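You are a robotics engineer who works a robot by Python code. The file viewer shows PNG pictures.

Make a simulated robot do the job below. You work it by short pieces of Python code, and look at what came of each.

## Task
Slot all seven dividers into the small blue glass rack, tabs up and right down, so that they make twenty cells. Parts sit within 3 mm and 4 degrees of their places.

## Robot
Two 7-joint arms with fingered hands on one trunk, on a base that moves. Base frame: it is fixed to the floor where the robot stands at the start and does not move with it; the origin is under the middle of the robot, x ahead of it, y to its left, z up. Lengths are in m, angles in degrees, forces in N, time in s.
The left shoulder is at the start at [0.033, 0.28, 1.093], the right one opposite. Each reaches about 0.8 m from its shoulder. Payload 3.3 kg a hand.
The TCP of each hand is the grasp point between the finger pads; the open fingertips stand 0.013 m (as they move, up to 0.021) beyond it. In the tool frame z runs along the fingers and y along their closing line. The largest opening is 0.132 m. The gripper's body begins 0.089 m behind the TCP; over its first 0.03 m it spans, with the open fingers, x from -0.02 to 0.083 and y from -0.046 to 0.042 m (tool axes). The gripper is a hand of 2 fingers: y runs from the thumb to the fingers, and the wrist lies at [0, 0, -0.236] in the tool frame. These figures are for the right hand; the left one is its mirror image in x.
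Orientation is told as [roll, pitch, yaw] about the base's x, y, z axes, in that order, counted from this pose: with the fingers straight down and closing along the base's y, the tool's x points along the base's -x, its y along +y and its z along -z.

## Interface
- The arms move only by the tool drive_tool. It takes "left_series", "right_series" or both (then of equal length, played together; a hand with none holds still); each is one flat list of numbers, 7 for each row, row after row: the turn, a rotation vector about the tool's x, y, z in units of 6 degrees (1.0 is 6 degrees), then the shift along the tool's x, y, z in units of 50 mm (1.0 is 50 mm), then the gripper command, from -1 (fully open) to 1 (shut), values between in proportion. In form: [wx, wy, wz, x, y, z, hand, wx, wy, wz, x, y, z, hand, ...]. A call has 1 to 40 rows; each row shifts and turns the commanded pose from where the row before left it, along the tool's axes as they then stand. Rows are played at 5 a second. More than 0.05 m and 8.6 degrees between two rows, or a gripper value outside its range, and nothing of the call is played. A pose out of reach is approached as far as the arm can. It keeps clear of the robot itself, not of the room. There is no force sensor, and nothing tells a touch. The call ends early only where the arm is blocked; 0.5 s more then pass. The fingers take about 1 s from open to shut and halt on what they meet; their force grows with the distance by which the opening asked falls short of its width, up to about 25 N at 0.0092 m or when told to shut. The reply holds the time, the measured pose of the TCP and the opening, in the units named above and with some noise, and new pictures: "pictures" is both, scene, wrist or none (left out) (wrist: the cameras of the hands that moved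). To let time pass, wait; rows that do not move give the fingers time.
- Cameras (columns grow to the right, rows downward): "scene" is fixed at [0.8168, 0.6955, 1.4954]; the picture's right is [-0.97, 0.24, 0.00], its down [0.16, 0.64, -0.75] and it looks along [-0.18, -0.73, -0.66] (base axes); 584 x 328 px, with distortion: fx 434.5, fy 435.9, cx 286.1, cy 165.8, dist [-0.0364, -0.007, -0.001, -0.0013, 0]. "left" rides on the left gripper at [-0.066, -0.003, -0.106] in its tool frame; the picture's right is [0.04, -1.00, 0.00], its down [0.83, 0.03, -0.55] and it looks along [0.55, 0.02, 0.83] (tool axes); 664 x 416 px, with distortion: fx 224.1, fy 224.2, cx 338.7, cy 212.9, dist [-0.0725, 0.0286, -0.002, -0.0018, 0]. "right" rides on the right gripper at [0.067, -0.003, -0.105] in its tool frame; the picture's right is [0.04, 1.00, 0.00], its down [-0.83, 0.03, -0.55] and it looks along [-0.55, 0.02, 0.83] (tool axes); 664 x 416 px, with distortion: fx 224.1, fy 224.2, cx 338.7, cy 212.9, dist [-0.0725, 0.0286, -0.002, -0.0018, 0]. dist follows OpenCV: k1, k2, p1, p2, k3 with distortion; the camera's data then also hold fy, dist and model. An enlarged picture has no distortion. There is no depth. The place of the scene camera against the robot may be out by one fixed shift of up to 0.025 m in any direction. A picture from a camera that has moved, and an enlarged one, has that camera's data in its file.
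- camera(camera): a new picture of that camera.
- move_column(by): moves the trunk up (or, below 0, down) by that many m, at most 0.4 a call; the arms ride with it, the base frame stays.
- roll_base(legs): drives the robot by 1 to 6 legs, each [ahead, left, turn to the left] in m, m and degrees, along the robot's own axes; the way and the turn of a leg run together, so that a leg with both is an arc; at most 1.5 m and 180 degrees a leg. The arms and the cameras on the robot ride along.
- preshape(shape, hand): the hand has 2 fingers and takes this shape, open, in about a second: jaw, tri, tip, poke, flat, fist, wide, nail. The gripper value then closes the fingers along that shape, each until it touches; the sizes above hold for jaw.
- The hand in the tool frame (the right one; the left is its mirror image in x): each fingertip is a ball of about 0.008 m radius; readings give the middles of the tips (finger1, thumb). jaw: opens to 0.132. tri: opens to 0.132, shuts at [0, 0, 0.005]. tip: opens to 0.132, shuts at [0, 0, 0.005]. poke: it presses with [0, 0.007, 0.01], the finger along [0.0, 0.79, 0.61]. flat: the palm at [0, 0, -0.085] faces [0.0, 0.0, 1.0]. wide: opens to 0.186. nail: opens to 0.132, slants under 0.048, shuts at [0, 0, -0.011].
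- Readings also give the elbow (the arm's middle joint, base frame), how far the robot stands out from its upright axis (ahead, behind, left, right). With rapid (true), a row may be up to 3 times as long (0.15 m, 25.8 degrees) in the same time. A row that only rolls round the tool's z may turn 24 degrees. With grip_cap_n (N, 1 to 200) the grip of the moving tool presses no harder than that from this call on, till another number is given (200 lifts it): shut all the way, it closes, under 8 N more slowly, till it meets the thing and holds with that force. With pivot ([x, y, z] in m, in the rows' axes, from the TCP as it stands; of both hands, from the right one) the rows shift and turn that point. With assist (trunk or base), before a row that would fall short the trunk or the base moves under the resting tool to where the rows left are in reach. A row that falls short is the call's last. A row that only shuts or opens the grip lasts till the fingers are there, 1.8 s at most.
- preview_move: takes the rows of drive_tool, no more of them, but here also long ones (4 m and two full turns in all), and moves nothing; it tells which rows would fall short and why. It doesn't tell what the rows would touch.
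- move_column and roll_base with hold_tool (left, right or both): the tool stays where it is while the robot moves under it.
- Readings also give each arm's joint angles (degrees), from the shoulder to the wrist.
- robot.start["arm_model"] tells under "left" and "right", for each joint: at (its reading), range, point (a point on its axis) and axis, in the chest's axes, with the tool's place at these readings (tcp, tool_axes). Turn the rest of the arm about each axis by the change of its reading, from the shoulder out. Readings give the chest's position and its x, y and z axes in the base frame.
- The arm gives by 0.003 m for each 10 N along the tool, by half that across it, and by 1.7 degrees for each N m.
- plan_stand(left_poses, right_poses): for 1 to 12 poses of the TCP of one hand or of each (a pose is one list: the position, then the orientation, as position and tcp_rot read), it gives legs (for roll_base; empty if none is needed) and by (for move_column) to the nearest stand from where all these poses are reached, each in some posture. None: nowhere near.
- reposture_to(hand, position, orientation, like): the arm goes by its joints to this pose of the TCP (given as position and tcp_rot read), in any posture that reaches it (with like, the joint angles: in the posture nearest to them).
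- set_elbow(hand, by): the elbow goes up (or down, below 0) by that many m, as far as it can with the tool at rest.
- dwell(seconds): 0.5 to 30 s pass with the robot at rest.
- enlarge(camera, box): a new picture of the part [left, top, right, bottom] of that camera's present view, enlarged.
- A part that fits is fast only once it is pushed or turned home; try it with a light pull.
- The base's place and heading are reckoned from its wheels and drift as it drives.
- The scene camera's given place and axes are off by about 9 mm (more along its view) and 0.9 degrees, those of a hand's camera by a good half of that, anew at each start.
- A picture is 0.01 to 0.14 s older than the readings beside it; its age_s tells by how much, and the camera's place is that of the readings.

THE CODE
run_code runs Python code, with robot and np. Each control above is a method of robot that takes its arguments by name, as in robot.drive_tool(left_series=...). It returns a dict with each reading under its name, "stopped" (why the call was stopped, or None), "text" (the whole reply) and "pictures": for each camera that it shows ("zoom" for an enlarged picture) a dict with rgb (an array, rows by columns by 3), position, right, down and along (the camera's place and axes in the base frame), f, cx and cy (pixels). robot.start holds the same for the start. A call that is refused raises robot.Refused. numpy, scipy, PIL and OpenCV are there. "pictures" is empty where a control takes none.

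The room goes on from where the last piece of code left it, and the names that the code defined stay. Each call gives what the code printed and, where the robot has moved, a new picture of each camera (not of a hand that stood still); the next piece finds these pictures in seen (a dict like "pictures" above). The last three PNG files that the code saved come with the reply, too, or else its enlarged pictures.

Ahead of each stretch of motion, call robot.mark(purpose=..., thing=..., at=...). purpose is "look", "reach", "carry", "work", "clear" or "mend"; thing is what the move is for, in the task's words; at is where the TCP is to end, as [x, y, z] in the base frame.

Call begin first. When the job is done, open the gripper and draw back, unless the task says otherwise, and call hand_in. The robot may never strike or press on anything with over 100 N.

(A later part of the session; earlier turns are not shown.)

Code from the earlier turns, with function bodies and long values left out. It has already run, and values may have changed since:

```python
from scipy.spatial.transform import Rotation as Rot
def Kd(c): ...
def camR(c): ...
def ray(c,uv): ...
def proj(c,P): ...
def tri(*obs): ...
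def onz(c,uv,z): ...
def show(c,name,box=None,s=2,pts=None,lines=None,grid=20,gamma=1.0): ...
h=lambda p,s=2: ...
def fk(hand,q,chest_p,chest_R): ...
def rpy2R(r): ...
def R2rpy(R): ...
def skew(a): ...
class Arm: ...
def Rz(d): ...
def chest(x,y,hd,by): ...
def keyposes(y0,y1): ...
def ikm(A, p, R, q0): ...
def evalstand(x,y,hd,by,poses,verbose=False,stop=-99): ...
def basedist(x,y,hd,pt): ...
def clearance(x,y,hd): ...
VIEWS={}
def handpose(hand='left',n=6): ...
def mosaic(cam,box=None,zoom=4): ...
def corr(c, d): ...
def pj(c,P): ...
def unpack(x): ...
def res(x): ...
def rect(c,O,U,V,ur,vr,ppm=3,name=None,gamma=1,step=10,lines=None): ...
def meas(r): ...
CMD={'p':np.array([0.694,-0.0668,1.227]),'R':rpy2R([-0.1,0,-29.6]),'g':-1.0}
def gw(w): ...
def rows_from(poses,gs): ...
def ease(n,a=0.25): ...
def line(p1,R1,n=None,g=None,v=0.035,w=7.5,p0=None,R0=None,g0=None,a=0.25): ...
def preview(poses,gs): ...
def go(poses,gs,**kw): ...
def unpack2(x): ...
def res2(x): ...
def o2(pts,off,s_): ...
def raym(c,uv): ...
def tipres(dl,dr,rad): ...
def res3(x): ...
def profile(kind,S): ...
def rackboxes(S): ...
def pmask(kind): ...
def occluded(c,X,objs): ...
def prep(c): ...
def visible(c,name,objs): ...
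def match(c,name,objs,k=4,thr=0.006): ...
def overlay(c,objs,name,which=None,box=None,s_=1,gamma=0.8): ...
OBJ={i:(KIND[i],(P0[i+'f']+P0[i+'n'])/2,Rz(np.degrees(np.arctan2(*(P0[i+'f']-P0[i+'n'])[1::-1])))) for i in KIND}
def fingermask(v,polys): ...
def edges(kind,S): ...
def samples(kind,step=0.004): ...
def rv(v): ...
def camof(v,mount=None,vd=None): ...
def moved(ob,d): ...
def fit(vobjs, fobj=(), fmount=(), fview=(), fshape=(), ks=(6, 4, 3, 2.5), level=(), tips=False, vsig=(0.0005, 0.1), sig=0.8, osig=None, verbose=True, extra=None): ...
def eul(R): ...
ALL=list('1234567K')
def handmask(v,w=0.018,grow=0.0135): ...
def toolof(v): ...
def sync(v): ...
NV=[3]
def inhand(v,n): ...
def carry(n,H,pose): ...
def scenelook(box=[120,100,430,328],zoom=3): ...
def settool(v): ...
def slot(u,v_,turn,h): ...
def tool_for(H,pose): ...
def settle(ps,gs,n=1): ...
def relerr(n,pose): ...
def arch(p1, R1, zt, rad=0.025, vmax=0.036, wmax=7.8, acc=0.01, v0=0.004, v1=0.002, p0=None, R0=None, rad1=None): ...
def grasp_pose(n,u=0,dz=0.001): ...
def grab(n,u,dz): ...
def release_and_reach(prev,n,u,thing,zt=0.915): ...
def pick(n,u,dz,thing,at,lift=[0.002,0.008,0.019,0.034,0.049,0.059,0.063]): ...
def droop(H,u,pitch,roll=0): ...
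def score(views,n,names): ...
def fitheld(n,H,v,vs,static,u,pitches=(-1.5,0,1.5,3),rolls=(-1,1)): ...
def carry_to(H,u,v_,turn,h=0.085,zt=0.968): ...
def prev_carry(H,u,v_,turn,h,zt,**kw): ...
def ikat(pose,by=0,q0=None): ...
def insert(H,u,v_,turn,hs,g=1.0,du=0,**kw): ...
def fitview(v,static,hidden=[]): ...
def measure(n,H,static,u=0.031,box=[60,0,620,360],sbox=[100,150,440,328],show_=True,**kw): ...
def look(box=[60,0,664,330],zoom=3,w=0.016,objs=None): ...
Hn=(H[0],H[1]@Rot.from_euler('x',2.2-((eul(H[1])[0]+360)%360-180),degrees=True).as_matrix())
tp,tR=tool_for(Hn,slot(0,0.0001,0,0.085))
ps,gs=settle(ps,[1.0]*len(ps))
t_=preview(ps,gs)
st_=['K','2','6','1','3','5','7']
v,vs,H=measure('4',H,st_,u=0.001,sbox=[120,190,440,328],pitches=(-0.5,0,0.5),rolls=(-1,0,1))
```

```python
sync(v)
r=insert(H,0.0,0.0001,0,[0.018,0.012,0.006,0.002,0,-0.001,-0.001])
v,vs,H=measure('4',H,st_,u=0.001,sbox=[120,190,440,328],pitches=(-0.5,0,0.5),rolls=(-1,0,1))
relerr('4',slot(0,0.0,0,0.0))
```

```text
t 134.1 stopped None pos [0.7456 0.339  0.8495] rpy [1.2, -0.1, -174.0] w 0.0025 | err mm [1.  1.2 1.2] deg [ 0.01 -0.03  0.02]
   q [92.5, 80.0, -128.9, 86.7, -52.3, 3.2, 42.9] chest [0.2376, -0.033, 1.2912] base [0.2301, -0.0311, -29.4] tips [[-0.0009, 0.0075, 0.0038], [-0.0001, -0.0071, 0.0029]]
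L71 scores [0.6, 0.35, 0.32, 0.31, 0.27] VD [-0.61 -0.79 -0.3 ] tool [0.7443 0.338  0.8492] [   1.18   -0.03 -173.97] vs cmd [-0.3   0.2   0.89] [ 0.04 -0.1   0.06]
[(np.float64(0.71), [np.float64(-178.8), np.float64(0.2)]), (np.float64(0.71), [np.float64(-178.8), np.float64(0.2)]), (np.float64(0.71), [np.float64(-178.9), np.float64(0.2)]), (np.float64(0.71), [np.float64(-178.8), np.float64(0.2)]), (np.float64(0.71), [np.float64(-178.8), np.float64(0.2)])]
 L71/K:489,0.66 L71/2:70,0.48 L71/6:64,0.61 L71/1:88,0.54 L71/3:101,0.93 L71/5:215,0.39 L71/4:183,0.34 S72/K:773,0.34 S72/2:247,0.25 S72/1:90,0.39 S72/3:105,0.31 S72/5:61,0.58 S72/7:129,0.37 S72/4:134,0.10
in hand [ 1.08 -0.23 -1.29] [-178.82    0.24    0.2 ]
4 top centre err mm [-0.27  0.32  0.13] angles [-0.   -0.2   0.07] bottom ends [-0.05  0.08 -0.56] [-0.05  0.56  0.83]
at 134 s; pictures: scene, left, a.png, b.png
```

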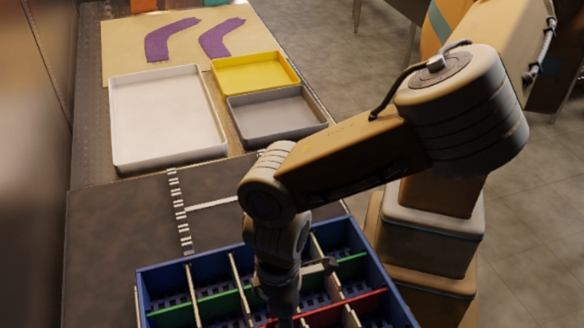

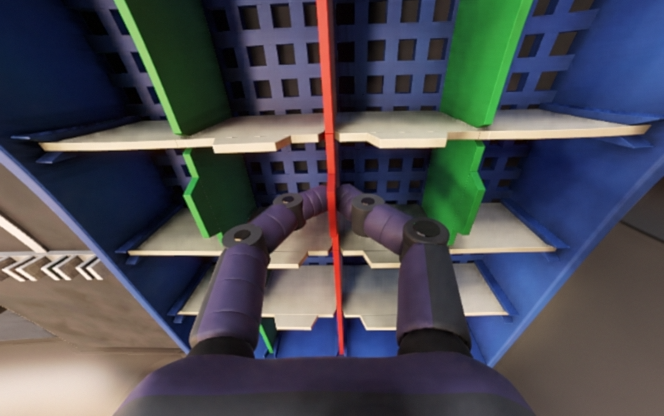

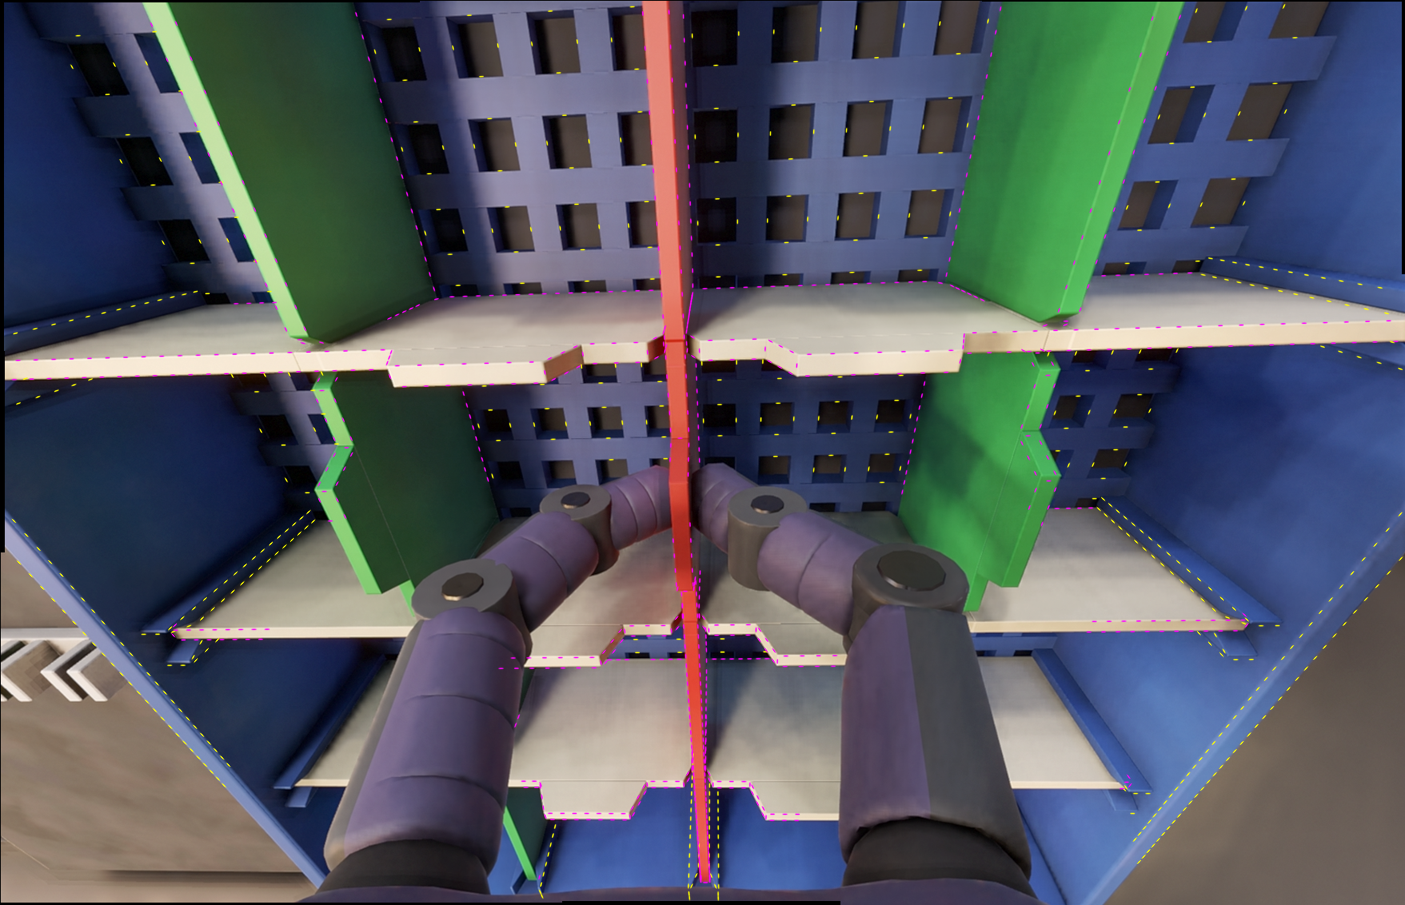

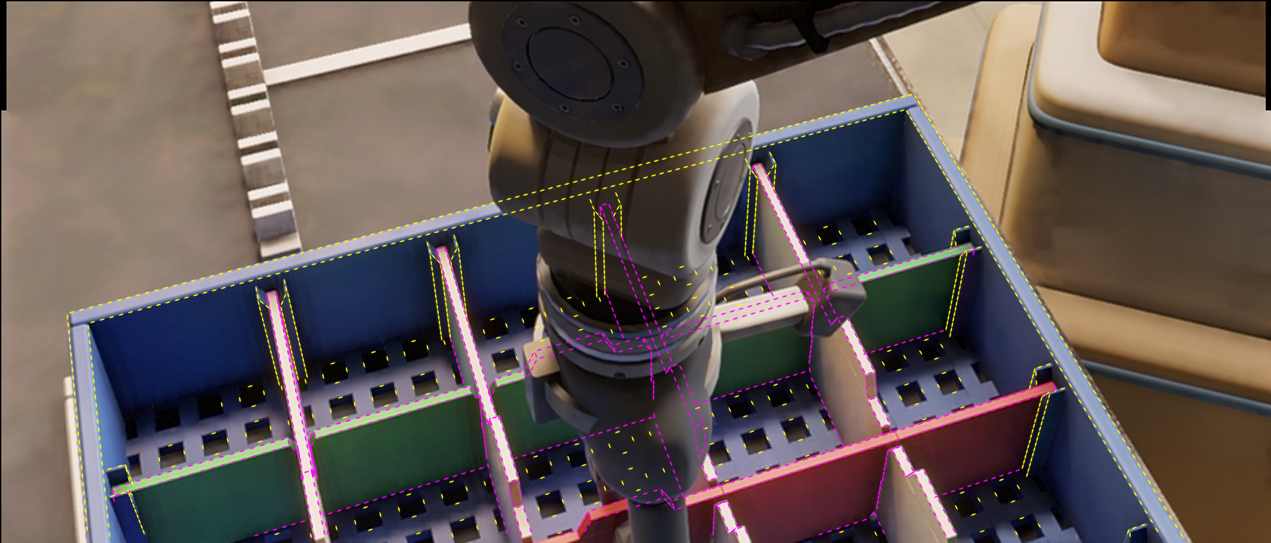

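```python
sync(v)
def retreat(p1,rpy):
    p0=CMD['p'];R0=CMD['R'];R1=rpy2R(rpy);w=Rot.from_matrix(R0.T@R1).as_rotvec();p1=np.array(p1)
    ss=ease(13,0.35);A=p0+[0,0,0.075];B=p0+[0,0,0.10];ps=[];gs=[]
    for s_ in ss:
        P=(1-s_)**3*p0+3*s_*(1-s_)**2*A+3*s_**2*(1-s_)*B+s_**3*p1;f_=s_**3
        ps.append((P,R0@rv(w*f_)));gs.append(gw(0.016)+(-1-gw(0.016))*np.clip((P[2]-0.89)/0.06,0,1))
    return ps,gs
for p1,rpy in [([0.66,0.25,1.02],[0,0,185.8]),([0.68,0.25,1.02],[0,-15,185.8]),([0.68,0.25,1.02],[0,15,185.8]),([0.68,0.2,1.0],[0,0,185.8])]:
    ps,gs=retreat(p1,rpy)
    print(p1,rpy,max(np.linalg.norm(a[0]-b[0]) for a,b in zip(ps[1:],ps[:-1])).round(3),preview(ps,gs).split('\n')[0])
```

```text
[0.66, 0.25, 1.02] [0, 0, 185.8] 0.028 left hand would fall short: row 9, 10, 11, 12 (row 9: joint 5 at its end (1 is at the shoulder); short by 0.024 m and 0.0 degrees; another posture of the arm reaches the last pose; with assist the robot looks for a place from which the rows are in reach)
[0.68, 0.25, 1.02] [0, -15, 185.8] 0.026 every row is in reach
[0.68, 0.25, 1.02] [0, 15, 185.8] 0.026 every row is in reach
[0.68, 0.2, 1.0] [0, 0, 185.8] 0.031 every row is in reach
at 134 s; pictures: scene
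```

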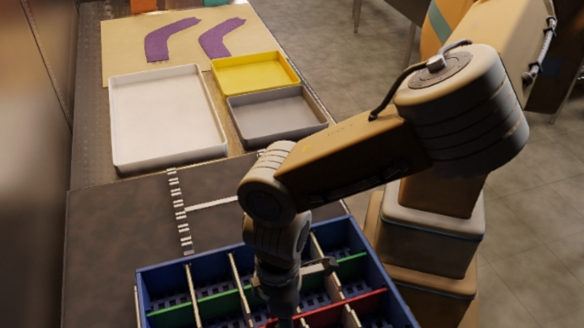

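```python
robot.mark(purpose='clear',thing='red long divider',at=[0.68,0.25,1.02])
r=go([(CMD['p'],CMD['R'])],[gw(0.016)])
ps,gs=retreat([0.68,0.25,1.02],[0,-15,185.8])
r=go(ps,gs)
NV[0]+=1;v='L%d'%NV[0];VIEWS[v]=mosaic('left',[200,0,640,330],4);settool(v);handmask(v,0.074)
vs=scenelook([120,195,440,328],4)
fitview(v,ALL)
K0=OBJ['K']
fit({v:ALL,vs:ALL},fobj=ALL,fview=[v],ks=(4,3,2.5),vsig=(0.003,0.5),level=['K'])
print('rack moved mm',((OBJ['K'][1]-K0[1])*1000).round(2),eul(OBJ['K'][2]).round(2))
for n,a in {'2':(0,-0.078,0),'4':(0,0,0),'6':(0,0.078,0),'1':(0.117,0,-90),'3':(0.039,0,-90),'5':(-0.039,0,-90),'7':(-0.117,0,-90)}.items(): relerr(n,slot(*a,0))
show(VIEWS[v],'a.png',s=0.8,grid=0);overlay(camof(v),OBJ,'b.png',s_=0.8);show(VIEWS[vs],'c.png',s=1,grid=0,gamma=0.8)
```

```text
t 135.1 stopped None pos [0.7461 0.3386 0.849 ] rpy [1.2, -0.2, -174.0] w 0.0157 | err mm [ 1.8  0.6 -0.2] deg [-0.04  0.16 -0.04]
   q [92.3, 79.8, -128.9, 86.5, -52.1, 3.2, 43.0] chest [0.2375, -0.033, 1.2912] base [0.2301, -0.0311, -29.4] tips [[0.0, 0.0155, 0.0049], [-0.0002, -0.0174, 0.0043]]
t 138.3 stopped None pos [0.6817 0.2516 1.02  ] rpy [-0.2, -15.3, -174.3] w 0.1313 | err mm [1.7 1.6 0. ] deg [ 0.16  0.32 -0.15]
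   q [136.7, 71.4, -143.3, 106.2, -85.2, 23.8, 62.6] chest [0.238, -0.0328, 1.2915] base [0.2301, -0.0311, -29.4] tips [[0.0005, 0.074, 0.0045], [0.0004, -0.0755, 0.0046]]
L73 scores [0.66, 0.66, 0.66, 0.52, 0.39] VD [-0.96 -1.23 -1.27] tool [0.6806 0.2505 1.0197] [  -0.16  -15.21 -174.13] vs cmd [ 0.61  0.46 -0.28] [0.13 0.23 0.03]
 L73/1:155,0.36 L73/2:324,0.29 L73/3:161,0.37 L73/4:258,0.20 L73/5:207,0.28 L73/6:113,0.19 L73/7:282,0.34 L73/K:1503,0.46 S74/1:91,0.29 S74/2:303,0.17 S74/3:106,0.30 S74/4:146,0.12 S74/5:133,0.32 S74/7:143,0.45 S74/K:803,0.35
rack moved mm [ 0.04 -0.04 -0.02] [0.01 0.   5.76]
2 top centre err mm [-0.1   0.56  0.37] angles [-0.11 -0.04  0.02] bottom ends [-0.06  0.37  0.24] [-0.06  0.52  0.5 ]
4 top centre err mm [-0.13  0.63  0.39] angles [ 0.07 -0.01  0.01] bottom ends [-0.12  0.67  0.36] [-0.12  0.73  0.42]
6 top centre err mm [ 1.17 -0.14  1.54] angles [ 0.14 -0.19 -0.05] bottom ends [1.38 0.16 0.89] [ 1.37 -0.15  2.2 ]
1 top centre err mm [-0.16  0.51  0.08] angles [-0.09 -0.1   0.  ] bottom ends [-0.05  0.41 -0.19] [-0.06  0.42  0.35]
3 top centre err mm [-0.22  0.41  0.09] angles [-0.05 -0.25 -0.03] bottom ends [ 0.04  0.45 -0.59] [0.04 0.27 0.77]
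5 top centre err mm [-0.33 -0.5   0.28] angles [-0.02 -0.17  0.02] bottom ends [-0.15 -0.57 -0.17] [-0.15 -0.46  0.74]
7 top centre err mm [-0.28 -0.2   0.23] angles [-0.79 -0.01  0.06] bottom ends [-0.27 -1.19  0.22] [-0.27 -0.86  0.26]
at 138 s; pictures: scene, left, a.png, b.png, c.png
```

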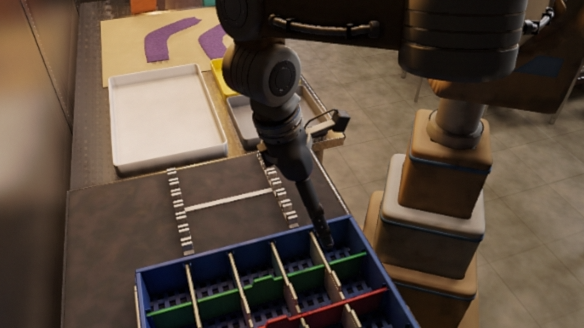

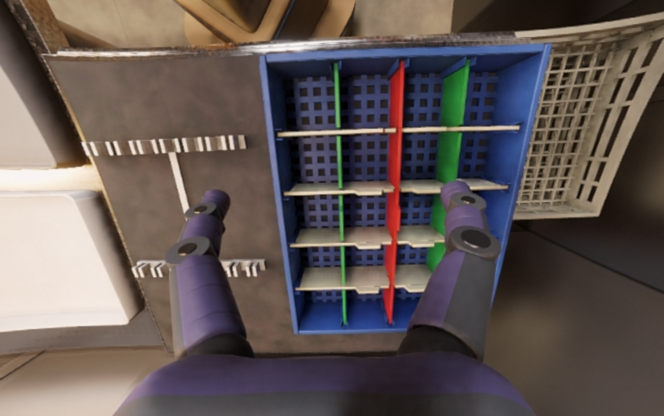

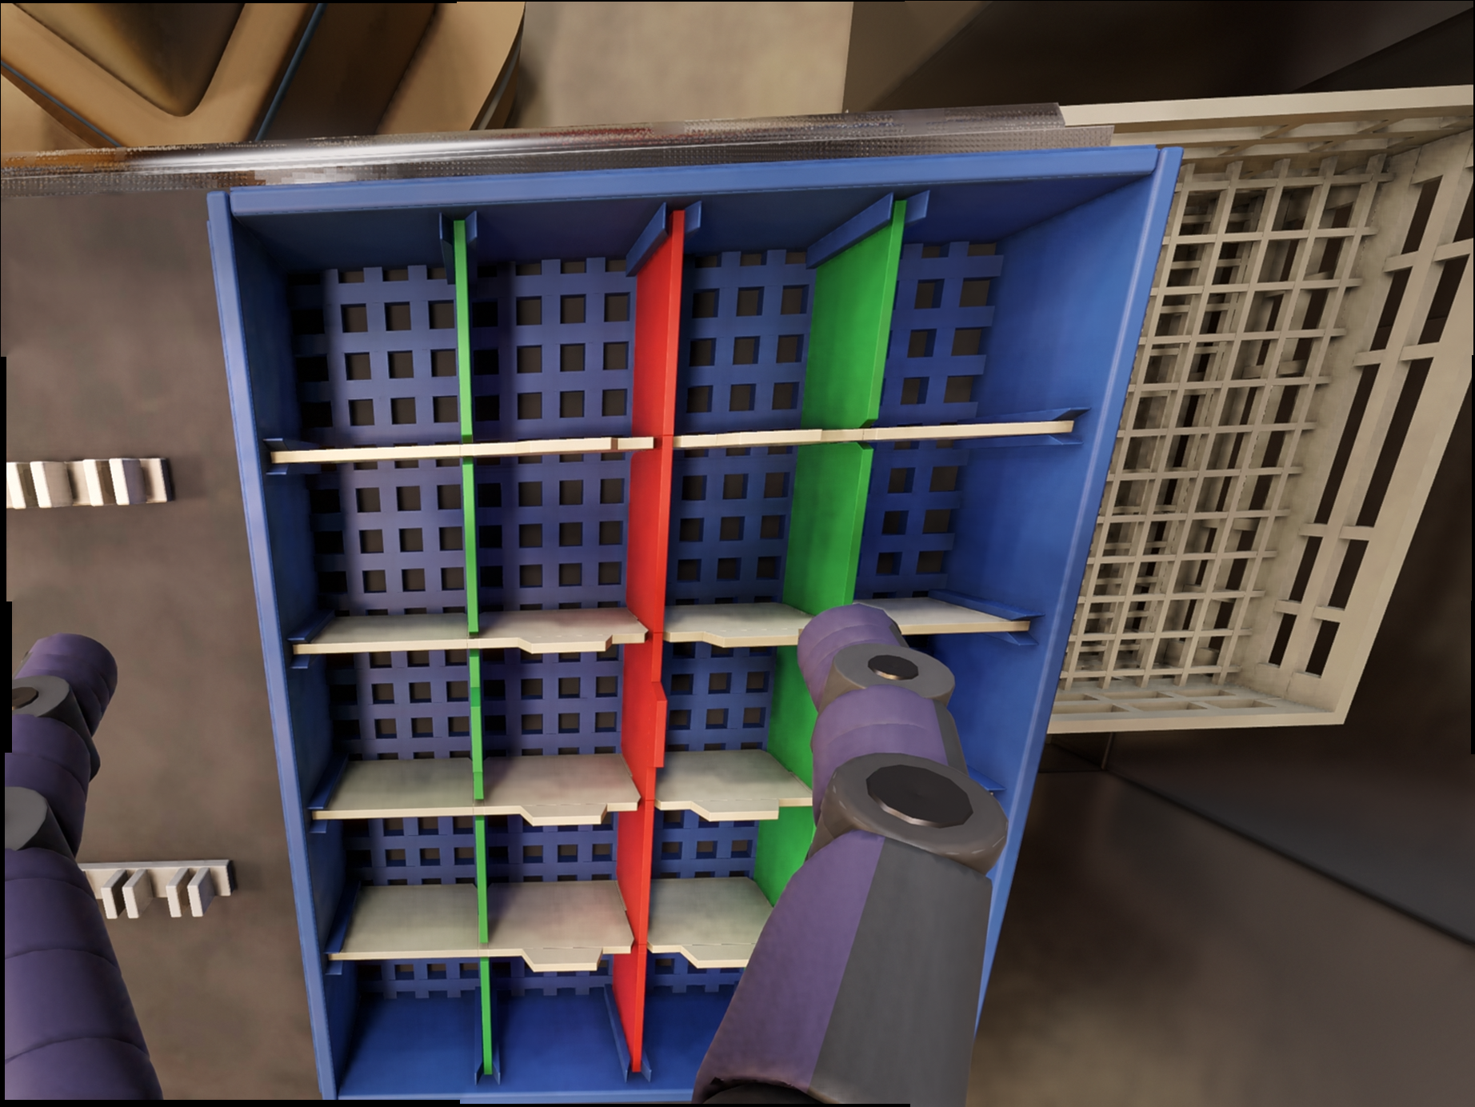

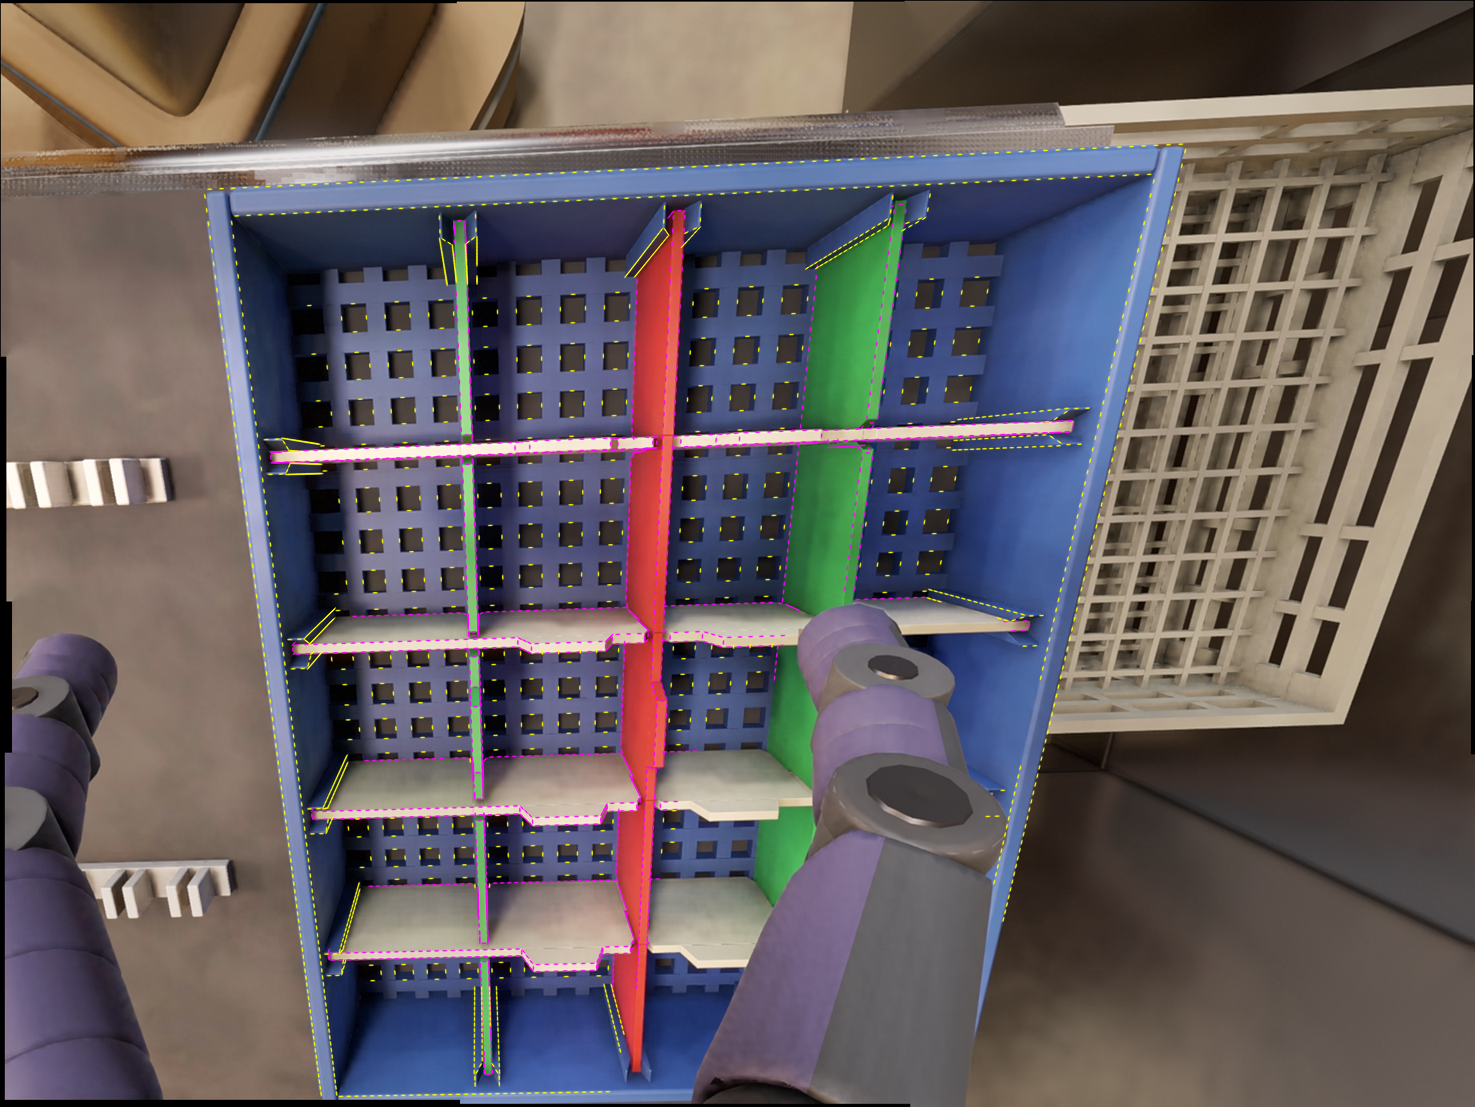

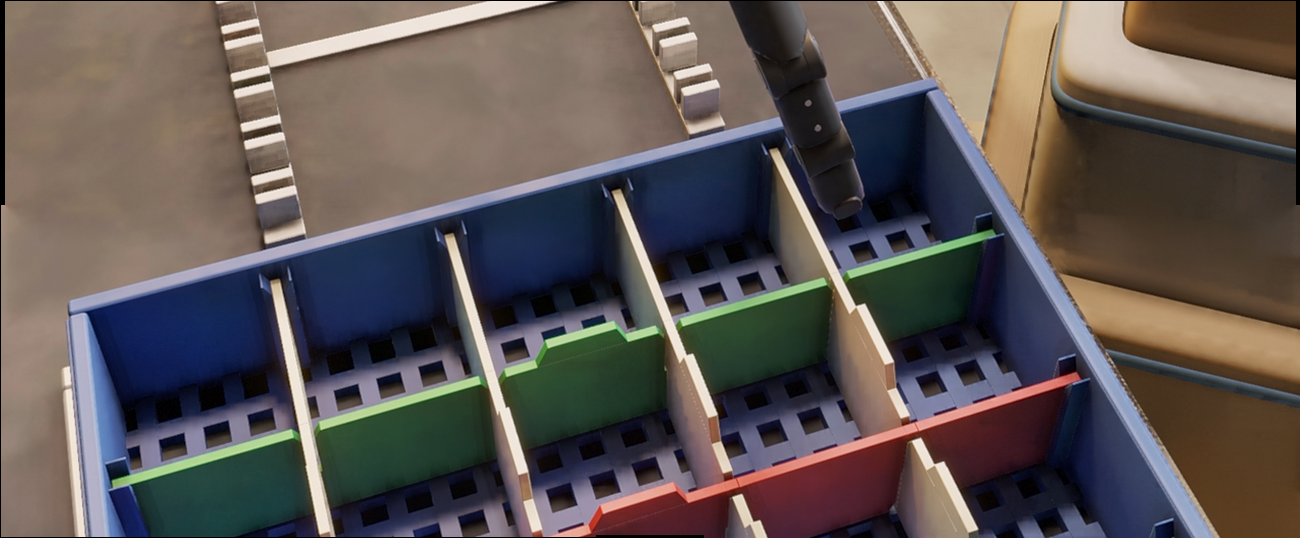

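```python
carry('6',(np.zeros(3),np.eye(3)),slot(0,0.078,0,0.0003))
six=list('123567K')
fit({'L61':six,'L67':six,'L69':six,'L71':six,v:ALL},fobj=['6'],ks=(6,4,3),verbose=False)
relerr('6',slot(0,0.078,0,0))
print(robot.camera(camera='right')['text'])
z=robot.enlarge(camera='scene',box=[80,0,400,200])
```

```text
6 top centre err mm [-0.33  0.29  0.13] angles [0.08 0.11 0.05] bottom ends [-0.44  0.21  0.51] [-0.44  0.54 -0.24]
taken
at 138 s; pictures: 769_zoom.png
```

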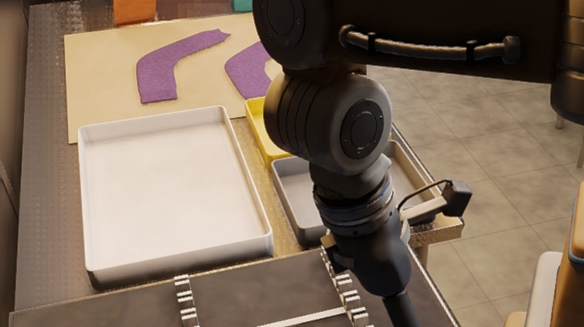

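Request:
hand_in()

```text
Handed in.
```

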